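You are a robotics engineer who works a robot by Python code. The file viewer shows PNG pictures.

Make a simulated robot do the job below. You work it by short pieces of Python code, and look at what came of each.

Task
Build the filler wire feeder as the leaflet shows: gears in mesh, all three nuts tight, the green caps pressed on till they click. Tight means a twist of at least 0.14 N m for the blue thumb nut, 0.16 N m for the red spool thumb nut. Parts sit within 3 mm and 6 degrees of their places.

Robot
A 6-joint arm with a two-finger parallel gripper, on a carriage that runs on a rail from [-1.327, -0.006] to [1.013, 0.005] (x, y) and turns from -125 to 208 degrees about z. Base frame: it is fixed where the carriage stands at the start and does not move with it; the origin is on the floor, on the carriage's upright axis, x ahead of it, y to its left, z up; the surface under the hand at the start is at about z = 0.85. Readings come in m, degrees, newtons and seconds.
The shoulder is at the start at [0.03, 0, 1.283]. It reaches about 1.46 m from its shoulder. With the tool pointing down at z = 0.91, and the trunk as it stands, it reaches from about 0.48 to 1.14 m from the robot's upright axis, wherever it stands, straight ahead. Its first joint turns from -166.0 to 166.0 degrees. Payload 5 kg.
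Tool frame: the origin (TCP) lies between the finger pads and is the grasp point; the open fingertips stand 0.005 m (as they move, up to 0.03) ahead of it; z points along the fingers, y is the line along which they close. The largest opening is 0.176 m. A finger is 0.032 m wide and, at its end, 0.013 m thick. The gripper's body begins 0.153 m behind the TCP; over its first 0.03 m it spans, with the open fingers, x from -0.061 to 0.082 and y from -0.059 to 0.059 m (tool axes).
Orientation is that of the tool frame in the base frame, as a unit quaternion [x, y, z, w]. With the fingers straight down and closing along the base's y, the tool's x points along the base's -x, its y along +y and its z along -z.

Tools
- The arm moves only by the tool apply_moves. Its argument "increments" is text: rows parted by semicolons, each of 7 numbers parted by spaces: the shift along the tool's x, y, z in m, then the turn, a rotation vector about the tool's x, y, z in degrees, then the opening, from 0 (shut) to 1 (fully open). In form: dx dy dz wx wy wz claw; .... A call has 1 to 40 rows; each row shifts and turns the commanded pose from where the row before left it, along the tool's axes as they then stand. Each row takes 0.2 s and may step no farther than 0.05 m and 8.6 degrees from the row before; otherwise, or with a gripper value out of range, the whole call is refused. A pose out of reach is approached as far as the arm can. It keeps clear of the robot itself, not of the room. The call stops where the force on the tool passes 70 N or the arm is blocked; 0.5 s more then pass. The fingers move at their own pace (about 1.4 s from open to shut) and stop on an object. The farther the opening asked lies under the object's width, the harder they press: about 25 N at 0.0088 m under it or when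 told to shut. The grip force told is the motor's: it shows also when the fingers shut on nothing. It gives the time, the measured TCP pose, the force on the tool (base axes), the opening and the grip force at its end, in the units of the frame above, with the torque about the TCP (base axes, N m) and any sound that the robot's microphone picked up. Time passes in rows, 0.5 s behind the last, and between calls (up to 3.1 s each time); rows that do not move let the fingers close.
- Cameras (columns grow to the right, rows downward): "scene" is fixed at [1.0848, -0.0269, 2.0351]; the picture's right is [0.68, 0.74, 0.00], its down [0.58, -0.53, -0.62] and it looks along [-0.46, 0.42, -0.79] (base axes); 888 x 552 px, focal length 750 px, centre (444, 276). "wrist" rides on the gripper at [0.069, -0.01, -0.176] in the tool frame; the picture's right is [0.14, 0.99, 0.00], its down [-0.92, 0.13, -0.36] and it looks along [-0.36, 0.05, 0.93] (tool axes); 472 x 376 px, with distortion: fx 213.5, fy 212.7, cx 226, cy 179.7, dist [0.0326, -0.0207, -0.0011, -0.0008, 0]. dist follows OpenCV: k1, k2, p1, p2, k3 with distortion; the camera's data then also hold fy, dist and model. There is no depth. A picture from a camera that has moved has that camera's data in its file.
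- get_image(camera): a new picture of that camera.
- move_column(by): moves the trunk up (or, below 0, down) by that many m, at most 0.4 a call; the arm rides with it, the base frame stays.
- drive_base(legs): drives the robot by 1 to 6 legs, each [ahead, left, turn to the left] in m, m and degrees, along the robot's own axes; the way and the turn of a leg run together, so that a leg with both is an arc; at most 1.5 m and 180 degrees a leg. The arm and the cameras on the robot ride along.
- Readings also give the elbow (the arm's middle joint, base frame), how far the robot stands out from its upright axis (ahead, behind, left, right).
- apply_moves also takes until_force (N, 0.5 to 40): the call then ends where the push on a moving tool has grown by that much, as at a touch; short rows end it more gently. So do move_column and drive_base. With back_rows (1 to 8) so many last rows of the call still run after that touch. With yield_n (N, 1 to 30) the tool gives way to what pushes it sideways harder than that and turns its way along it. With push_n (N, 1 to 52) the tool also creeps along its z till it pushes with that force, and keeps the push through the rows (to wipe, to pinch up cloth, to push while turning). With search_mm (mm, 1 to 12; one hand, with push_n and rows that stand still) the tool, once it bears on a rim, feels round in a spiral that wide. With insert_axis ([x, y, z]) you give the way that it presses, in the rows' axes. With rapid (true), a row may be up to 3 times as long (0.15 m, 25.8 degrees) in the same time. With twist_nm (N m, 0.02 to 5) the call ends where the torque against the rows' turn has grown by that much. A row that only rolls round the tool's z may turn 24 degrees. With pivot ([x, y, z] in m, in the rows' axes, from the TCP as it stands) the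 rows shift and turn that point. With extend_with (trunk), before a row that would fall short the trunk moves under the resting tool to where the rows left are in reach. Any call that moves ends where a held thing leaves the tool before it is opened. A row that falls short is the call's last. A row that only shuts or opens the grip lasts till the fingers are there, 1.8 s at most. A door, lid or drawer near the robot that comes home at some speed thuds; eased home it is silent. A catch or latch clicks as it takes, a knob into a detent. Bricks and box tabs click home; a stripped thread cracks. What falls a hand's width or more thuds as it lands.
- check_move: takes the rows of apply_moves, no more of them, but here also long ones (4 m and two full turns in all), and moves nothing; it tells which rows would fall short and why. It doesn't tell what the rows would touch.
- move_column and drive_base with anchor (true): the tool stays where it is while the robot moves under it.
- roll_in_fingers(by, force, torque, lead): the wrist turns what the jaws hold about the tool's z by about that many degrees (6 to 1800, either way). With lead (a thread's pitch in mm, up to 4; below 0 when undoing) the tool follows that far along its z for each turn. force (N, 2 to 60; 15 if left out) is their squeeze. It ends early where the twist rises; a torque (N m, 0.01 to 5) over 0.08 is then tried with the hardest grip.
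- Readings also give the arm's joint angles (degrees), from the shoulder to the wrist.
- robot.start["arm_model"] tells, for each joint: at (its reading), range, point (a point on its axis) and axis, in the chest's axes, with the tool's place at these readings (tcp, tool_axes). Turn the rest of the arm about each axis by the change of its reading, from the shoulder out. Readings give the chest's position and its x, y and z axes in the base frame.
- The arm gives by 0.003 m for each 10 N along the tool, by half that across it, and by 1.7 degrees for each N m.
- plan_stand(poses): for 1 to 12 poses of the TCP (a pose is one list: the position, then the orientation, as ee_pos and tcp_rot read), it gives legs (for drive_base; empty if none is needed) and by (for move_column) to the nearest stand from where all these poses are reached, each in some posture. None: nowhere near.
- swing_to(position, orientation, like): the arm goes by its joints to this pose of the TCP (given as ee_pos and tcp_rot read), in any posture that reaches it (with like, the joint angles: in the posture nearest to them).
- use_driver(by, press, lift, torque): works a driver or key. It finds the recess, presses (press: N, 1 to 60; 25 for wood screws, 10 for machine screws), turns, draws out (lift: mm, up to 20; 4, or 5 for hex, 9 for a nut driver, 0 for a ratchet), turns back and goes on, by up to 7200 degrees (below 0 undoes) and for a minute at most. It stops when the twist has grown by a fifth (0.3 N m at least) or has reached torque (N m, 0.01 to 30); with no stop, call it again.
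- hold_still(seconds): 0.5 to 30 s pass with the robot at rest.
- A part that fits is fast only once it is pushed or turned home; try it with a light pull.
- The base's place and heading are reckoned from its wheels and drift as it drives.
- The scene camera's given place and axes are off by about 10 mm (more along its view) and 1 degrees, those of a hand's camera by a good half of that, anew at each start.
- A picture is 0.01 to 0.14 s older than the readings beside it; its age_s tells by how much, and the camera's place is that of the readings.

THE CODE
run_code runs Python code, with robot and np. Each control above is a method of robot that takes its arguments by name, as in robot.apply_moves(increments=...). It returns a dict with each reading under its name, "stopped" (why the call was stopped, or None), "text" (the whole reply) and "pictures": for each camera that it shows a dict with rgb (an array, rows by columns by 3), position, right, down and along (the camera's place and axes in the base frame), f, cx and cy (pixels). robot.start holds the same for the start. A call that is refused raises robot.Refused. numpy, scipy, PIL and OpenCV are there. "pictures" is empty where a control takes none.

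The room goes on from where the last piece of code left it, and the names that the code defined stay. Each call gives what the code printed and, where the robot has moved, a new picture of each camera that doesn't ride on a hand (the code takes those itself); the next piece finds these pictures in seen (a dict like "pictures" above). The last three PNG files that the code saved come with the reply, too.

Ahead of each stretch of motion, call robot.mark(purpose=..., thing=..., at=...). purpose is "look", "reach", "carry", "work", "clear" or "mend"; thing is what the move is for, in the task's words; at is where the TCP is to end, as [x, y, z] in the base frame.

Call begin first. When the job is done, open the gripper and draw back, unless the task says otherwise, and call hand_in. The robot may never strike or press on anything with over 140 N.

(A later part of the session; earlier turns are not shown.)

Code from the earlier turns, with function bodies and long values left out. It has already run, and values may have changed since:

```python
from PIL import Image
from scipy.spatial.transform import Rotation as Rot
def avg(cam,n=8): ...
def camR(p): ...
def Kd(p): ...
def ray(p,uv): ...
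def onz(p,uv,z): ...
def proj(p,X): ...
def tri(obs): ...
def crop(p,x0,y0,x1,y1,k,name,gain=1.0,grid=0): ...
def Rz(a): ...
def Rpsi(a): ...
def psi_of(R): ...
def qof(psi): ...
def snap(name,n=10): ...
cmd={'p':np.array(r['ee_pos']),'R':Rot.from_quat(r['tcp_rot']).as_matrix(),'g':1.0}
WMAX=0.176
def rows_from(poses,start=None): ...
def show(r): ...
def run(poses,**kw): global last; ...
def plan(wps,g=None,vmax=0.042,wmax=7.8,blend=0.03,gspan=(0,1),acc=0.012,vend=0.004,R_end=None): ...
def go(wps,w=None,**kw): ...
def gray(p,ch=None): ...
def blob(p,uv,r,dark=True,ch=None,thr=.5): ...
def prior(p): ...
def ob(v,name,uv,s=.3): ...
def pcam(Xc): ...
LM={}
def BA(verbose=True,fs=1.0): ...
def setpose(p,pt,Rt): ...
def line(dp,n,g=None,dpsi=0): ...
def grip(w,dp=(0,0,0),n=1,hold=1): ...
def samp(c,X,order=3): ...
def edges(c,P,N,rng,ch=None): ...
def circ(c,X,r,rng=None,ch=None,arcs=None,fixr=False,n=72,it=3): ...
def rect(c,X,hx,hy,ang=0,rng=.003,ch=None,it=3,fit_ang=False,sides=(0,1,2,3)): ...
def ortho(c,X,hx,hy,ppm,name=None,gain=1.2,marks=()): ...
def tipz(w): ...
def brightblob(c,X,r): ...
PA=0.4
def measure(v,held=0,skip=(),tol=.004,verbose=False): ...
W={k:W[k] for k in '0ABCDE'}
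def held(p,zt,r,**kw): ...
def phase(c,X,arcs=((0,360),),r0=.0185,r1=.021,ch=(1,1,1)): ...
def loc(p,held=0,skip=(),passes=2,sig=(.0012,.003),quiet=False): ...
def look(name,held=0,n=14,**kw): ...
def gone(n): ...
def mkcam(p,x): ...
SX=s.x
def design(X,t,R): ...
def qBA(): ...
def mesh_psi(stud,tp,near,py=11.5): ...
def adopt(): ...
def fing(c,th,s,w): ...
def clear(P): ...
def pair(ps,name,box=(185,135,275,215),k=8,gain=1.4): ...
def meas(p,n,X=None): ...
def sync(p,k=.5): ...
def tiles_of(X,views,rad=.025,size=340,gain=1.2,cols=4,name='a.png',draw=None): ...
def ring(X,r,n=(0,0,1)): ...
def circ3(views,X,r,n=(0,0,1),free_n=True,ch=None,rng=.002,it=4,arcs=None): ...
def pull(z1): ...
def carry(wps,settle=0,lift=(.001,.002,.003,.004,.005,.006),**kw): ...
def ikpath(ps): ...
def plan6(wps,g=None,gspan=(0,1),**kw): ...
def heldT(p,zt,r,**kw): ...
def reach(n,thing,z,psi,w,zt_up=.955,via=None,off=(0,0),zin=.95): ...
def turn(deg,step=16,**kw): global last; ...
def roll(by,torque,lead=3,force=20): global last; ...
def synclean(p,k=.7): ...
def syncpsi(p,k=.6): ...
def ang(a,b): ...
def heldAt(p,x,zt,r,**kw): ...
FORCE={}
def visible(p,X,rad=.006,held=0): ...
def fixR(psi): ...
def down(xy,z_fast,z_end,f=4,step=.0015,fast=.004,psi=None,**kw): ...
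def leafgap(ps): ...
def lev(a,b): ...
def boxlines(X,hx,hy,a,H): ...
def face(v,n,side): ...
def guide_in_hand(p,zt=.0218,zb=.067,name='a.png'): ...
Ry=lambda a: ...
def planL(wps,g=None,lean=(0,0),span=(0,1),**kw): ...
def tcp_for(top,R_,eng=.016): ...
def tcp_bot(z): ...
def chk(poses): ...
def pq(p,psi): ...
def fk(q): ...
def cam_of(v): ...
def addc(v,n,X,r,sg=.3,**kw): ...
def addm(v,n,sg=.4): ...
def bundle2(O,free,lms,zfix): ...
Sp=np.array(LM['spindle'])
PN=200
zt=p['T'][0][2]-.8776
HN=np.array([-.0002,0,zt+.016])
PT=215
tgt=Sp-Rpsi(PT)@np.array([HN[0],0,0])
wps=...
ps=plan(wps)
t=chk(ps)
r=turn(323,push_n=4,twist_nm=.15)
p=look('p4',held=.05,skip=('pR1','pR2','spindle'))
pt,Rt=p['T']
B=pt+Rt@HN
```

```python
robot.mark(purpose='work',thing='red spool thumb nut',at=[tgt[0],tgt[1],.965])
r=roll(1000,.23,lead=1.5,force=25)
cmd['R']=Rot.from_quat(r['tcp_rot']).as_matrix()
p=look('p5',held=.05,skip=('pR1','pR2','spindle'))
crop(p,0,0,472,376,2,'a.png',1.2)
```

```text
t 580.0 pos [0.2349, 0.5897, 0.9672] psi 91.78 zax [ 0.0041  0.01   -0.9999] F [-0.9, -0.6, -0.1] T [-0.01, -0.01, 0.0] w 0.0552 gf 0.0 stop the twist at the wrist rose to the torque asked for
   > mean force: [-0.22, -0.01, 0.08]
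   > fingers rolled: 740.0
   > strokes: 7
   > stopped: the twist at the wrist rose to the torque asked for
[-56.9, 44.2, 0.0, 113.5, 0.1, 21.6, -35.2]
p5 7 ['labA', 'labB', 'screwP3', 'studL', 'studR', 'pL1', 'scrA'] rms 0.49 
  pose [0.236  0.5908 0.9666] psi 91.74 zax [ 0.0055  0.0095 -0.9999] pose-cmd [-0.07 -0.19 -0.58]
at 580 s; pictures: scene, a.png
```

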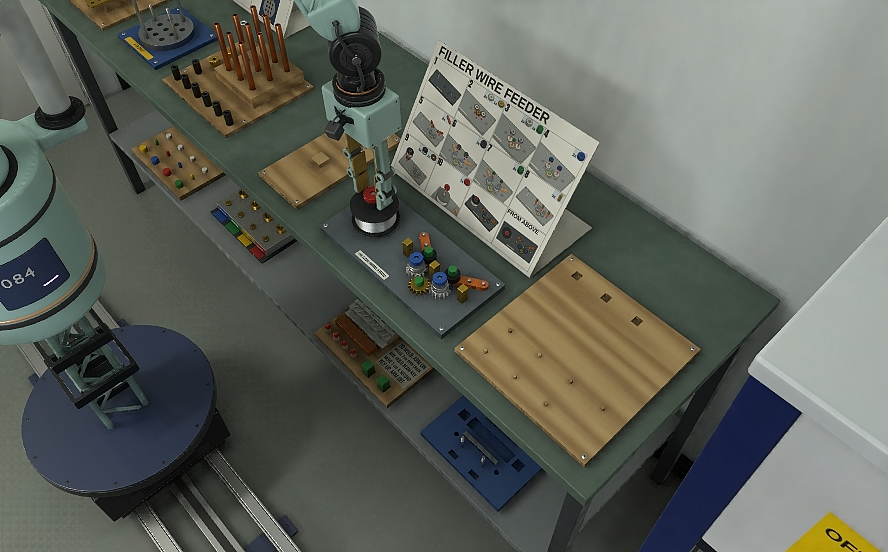

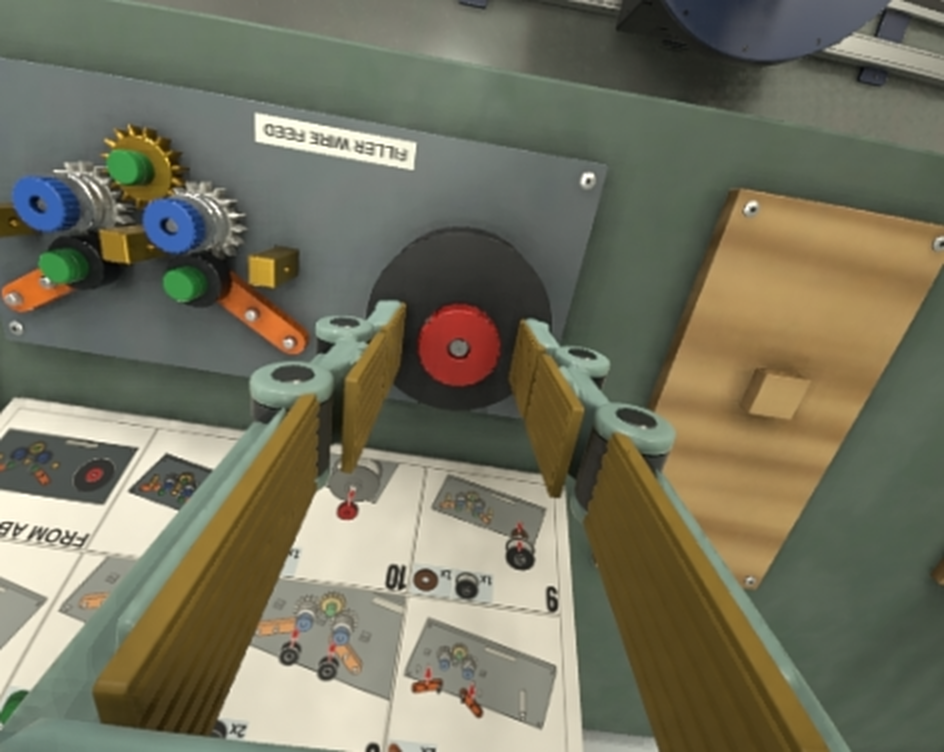

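```python
cmd['p']=p['T'][0].copy(); cmd['R']=p['T'][1].copy(); cmd['psi']=psi_of(cmd['R'])
wps=[(np.r_[cmd['p'][:2],1.03],cmd['psi']),([.29,.52,1.10],cmd['psi'])]
ps=plan(wps,.09/WMAX,blend=.025,gspan=(.3,1)); t=chk(ps); print(t); assert t.startswith('every')
robot.mark(purpose='clear',thing='red spool thumb nut',at=[.29,.52,1.10])
r=run(ps)
p=look('q0',n=20,skip=('spindle',))
crop(p,0,0,472,376,3,'a.png',1.2)
S4=mkcam(avg('scene',16),SX); crop(S4,310,170,520,345,7,'b.png',1.25)
```

```text
every row is in reach
t 582.3 pos [0.2888, 0.5206, 1.1007] psi 92.11 zax [ 0. -0. -1.] F [0.0, 0.3, 0.0] T [-0.02, 0.02, -0.01] w 0.09 gf 0.0 stop None
   > joints allow a turn about the tool's z of: [210.0, -130.0]
   meas-cmd mm [-1.2  0.6  0.7]
q0 11 ['sqT2', 'screwT3', 'screwP1', 'plD', 'labA', 'labB', 'screwP3', 'studR', 'pL2', 'scrA', 'scrB'] rms 0.63 
  pose [0.2897 0.5207 1.1003] psi 92.00 zax [-0.0012 -0.0007 -1.    ] pose-cmd [-0.27  0.71  0.33]
at 582 s; pictures: scene, a.png, b.png
```

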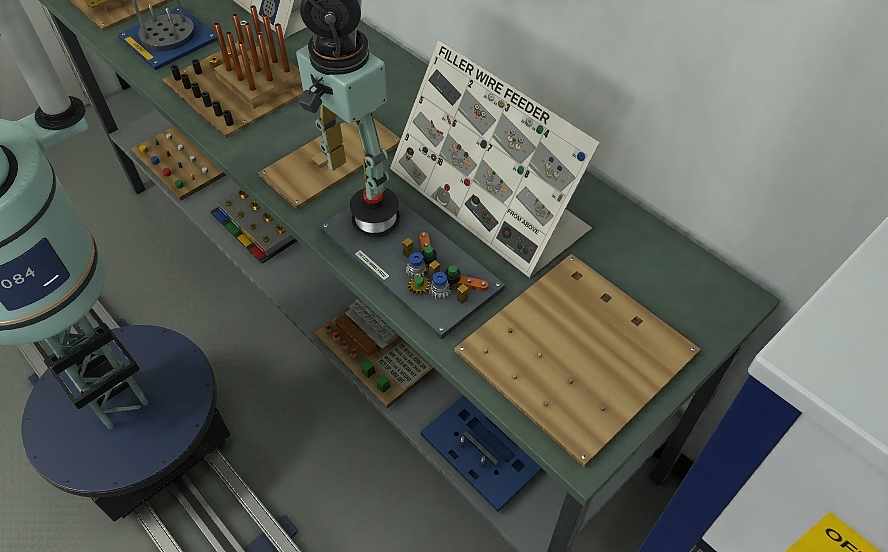

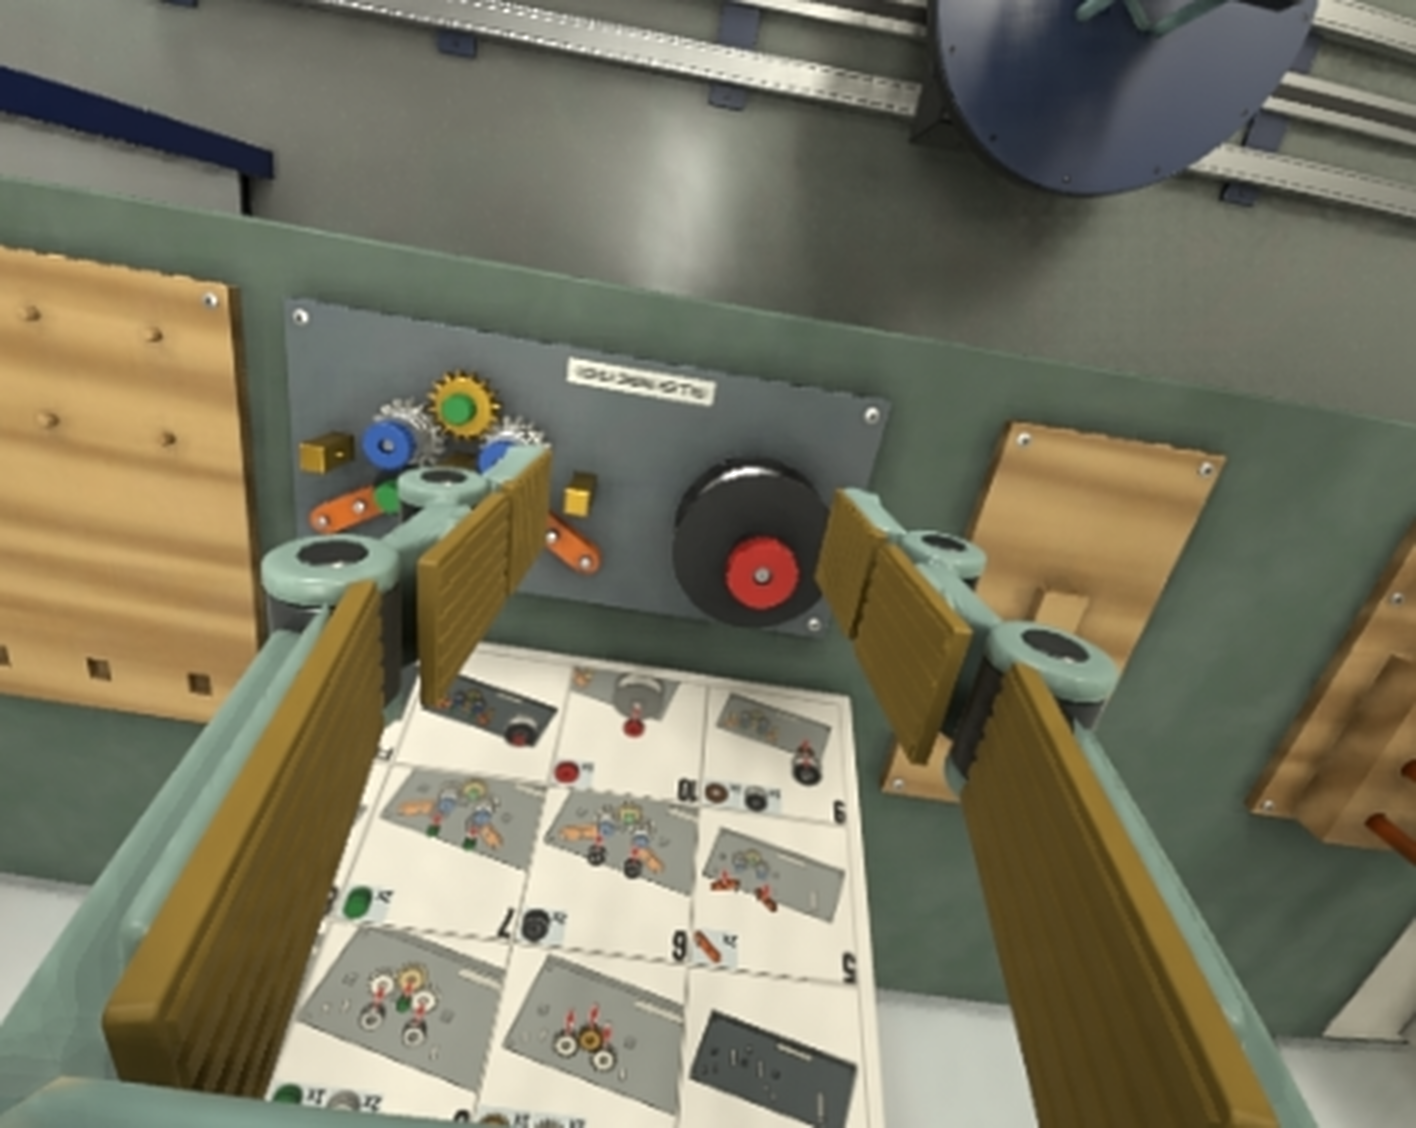

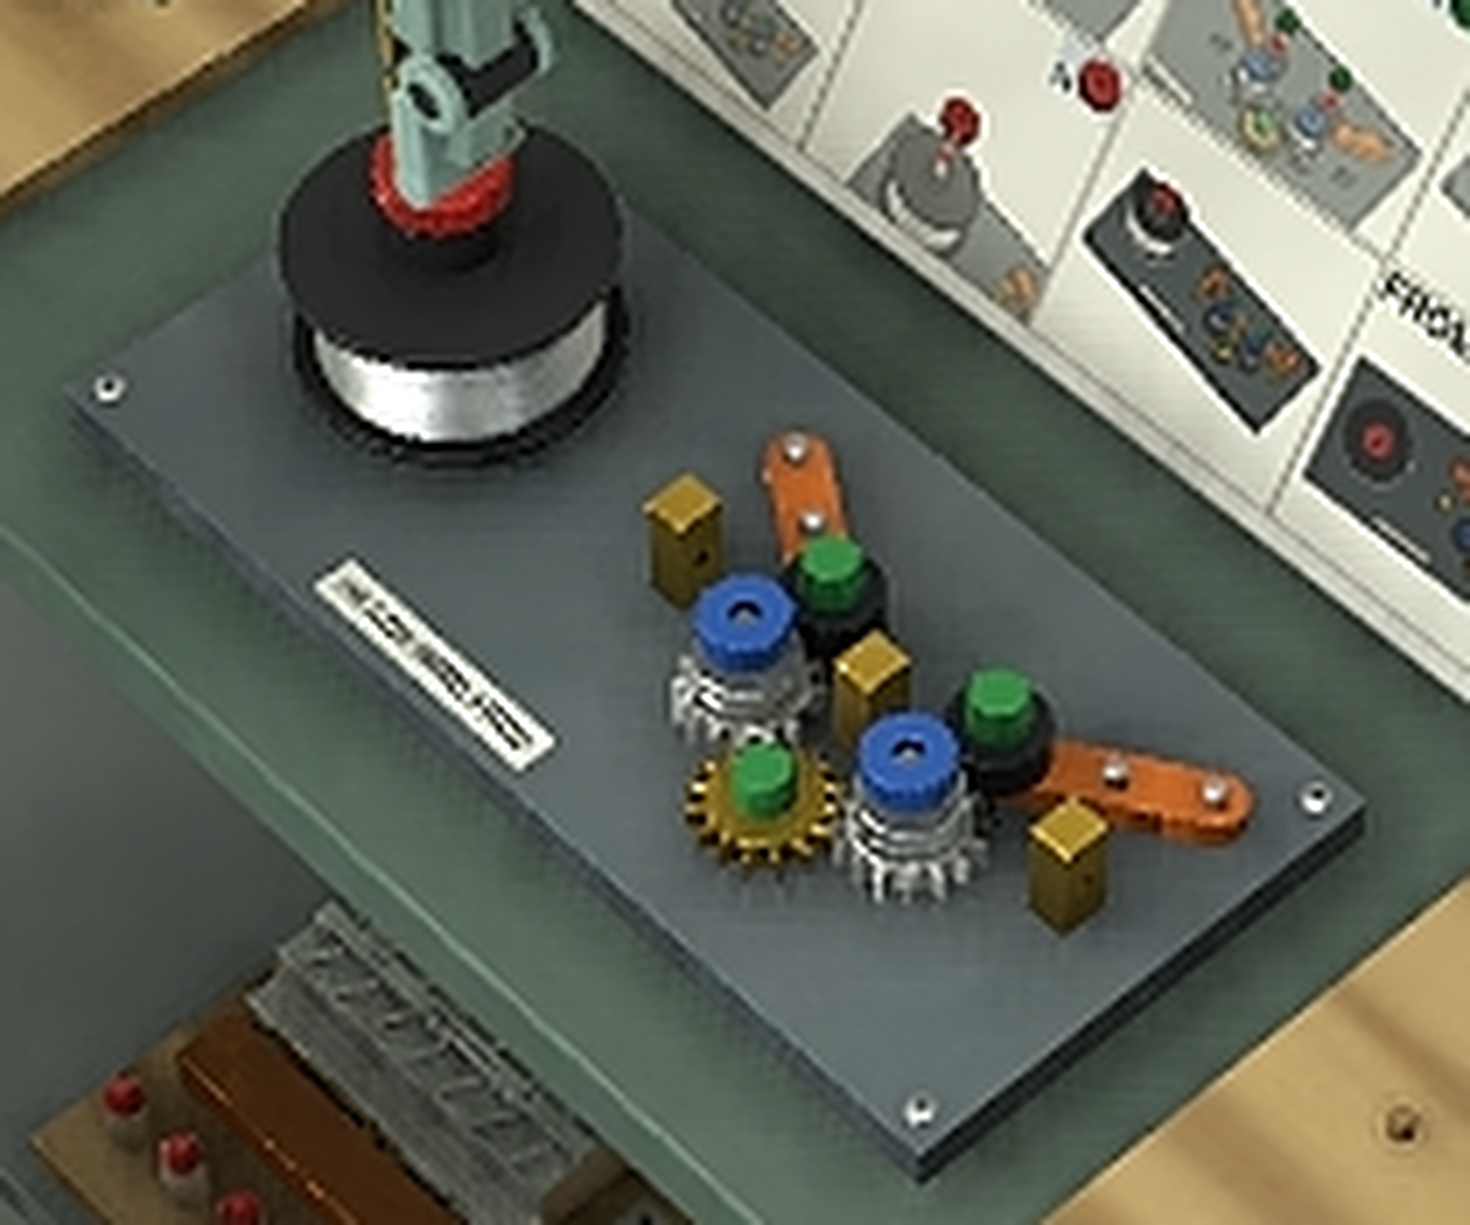

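```python
print('red nut',circ3(['p5','q0'],np.r_[Sp[:2],.947],.0053,free_n=False,rng=.0015)[:2])
print('spool flange',circ3(['p2','p4','p5','q0'],np.r_[Sp[:2],.9165],.0497,free_n=False,rng=.003,arcs='far')[:2])
dr=[]
for n in ('sqL','sqM','sqR'):
    dr+=boxlines(np.r_[LM[n][:2],.9008],.007,.008,PA,.035)[:1]
    print(n,[np.round((rect(W[v]['c'] if v!='s' else S4,np.r_[LM[n][:2],.9008],.007,.008,PA,rng=.002)[0][:2]-LM[n][:2])*1000,1) for v in (('p2','p5','s') if n!='sqR' else ('q0','s'))])
tiles_of(np.array([.426,.582,.89]),[S4,'p4'],rad=.1,size=760,cols=2,gain=1.4,draw=dr)
s0=robot.start['pictures']['scene']['rgb'].astype(float) if 'scene' in robot.start.get('pictures',{}) else None
if s0 is not None:
    Image.fromarray(np.vstack([s0,S4['rgb']]).clip(0,255).astype(np.uint8)).save('b.png')
```

```text
red nut (array([0.2361, 0.5908, 0.947 ]), np.float64(0.003955970004934455))
spool flange (array([0.2367, 0.5911, 0.9162]), np.float64(0.049801391871834216))
sqL [array([ 0. , -0.1]), array([0. , 0.4]), array([0.2, 0.5])]
sqM [array([ 0.8, -0.9]), array([ 0.6, -0. ]), array([-0.2,  0.2])]
sqR [array([ 0.3, -0. ]), array([-0.1,  0.3])]
at 582 s; pictures: a.png, b.png
```

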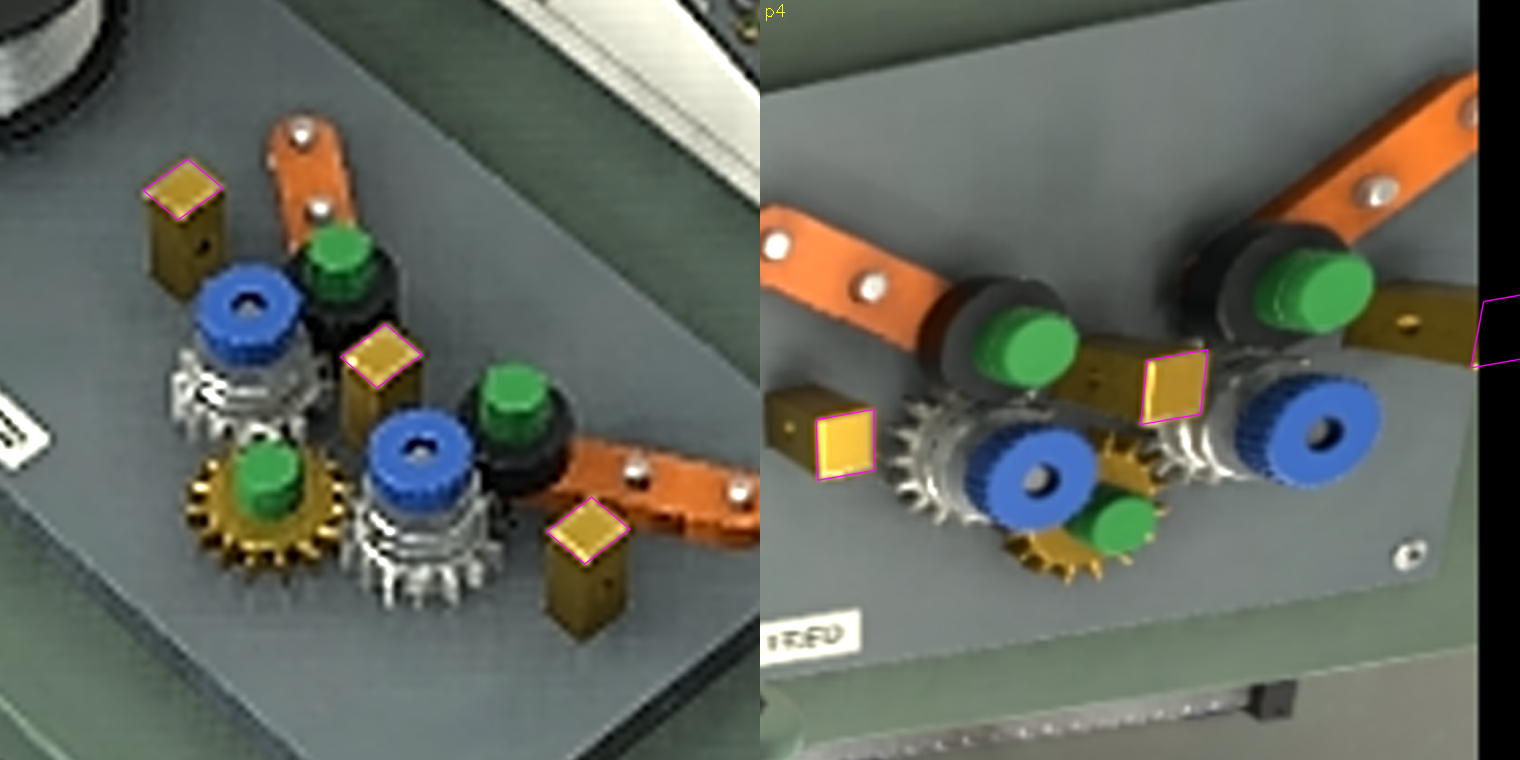

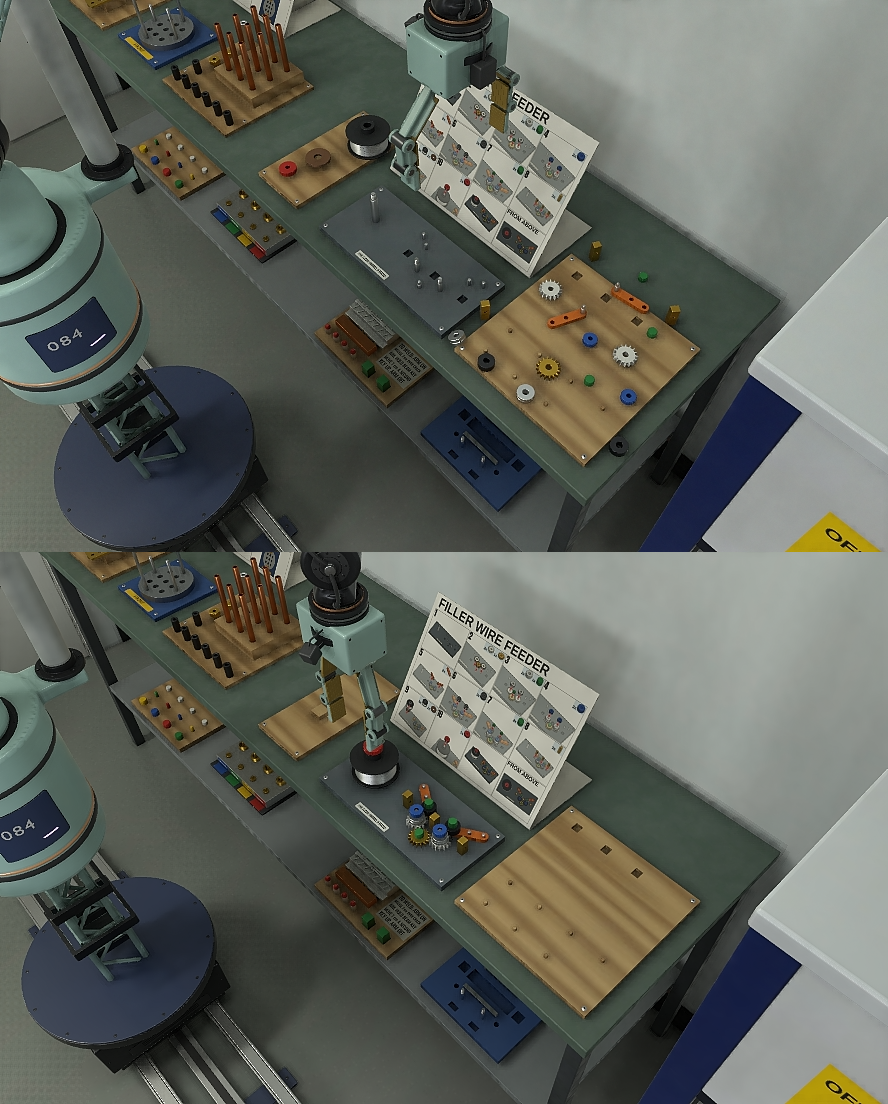

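Request:
hand_in()

```text
Handed in.
```

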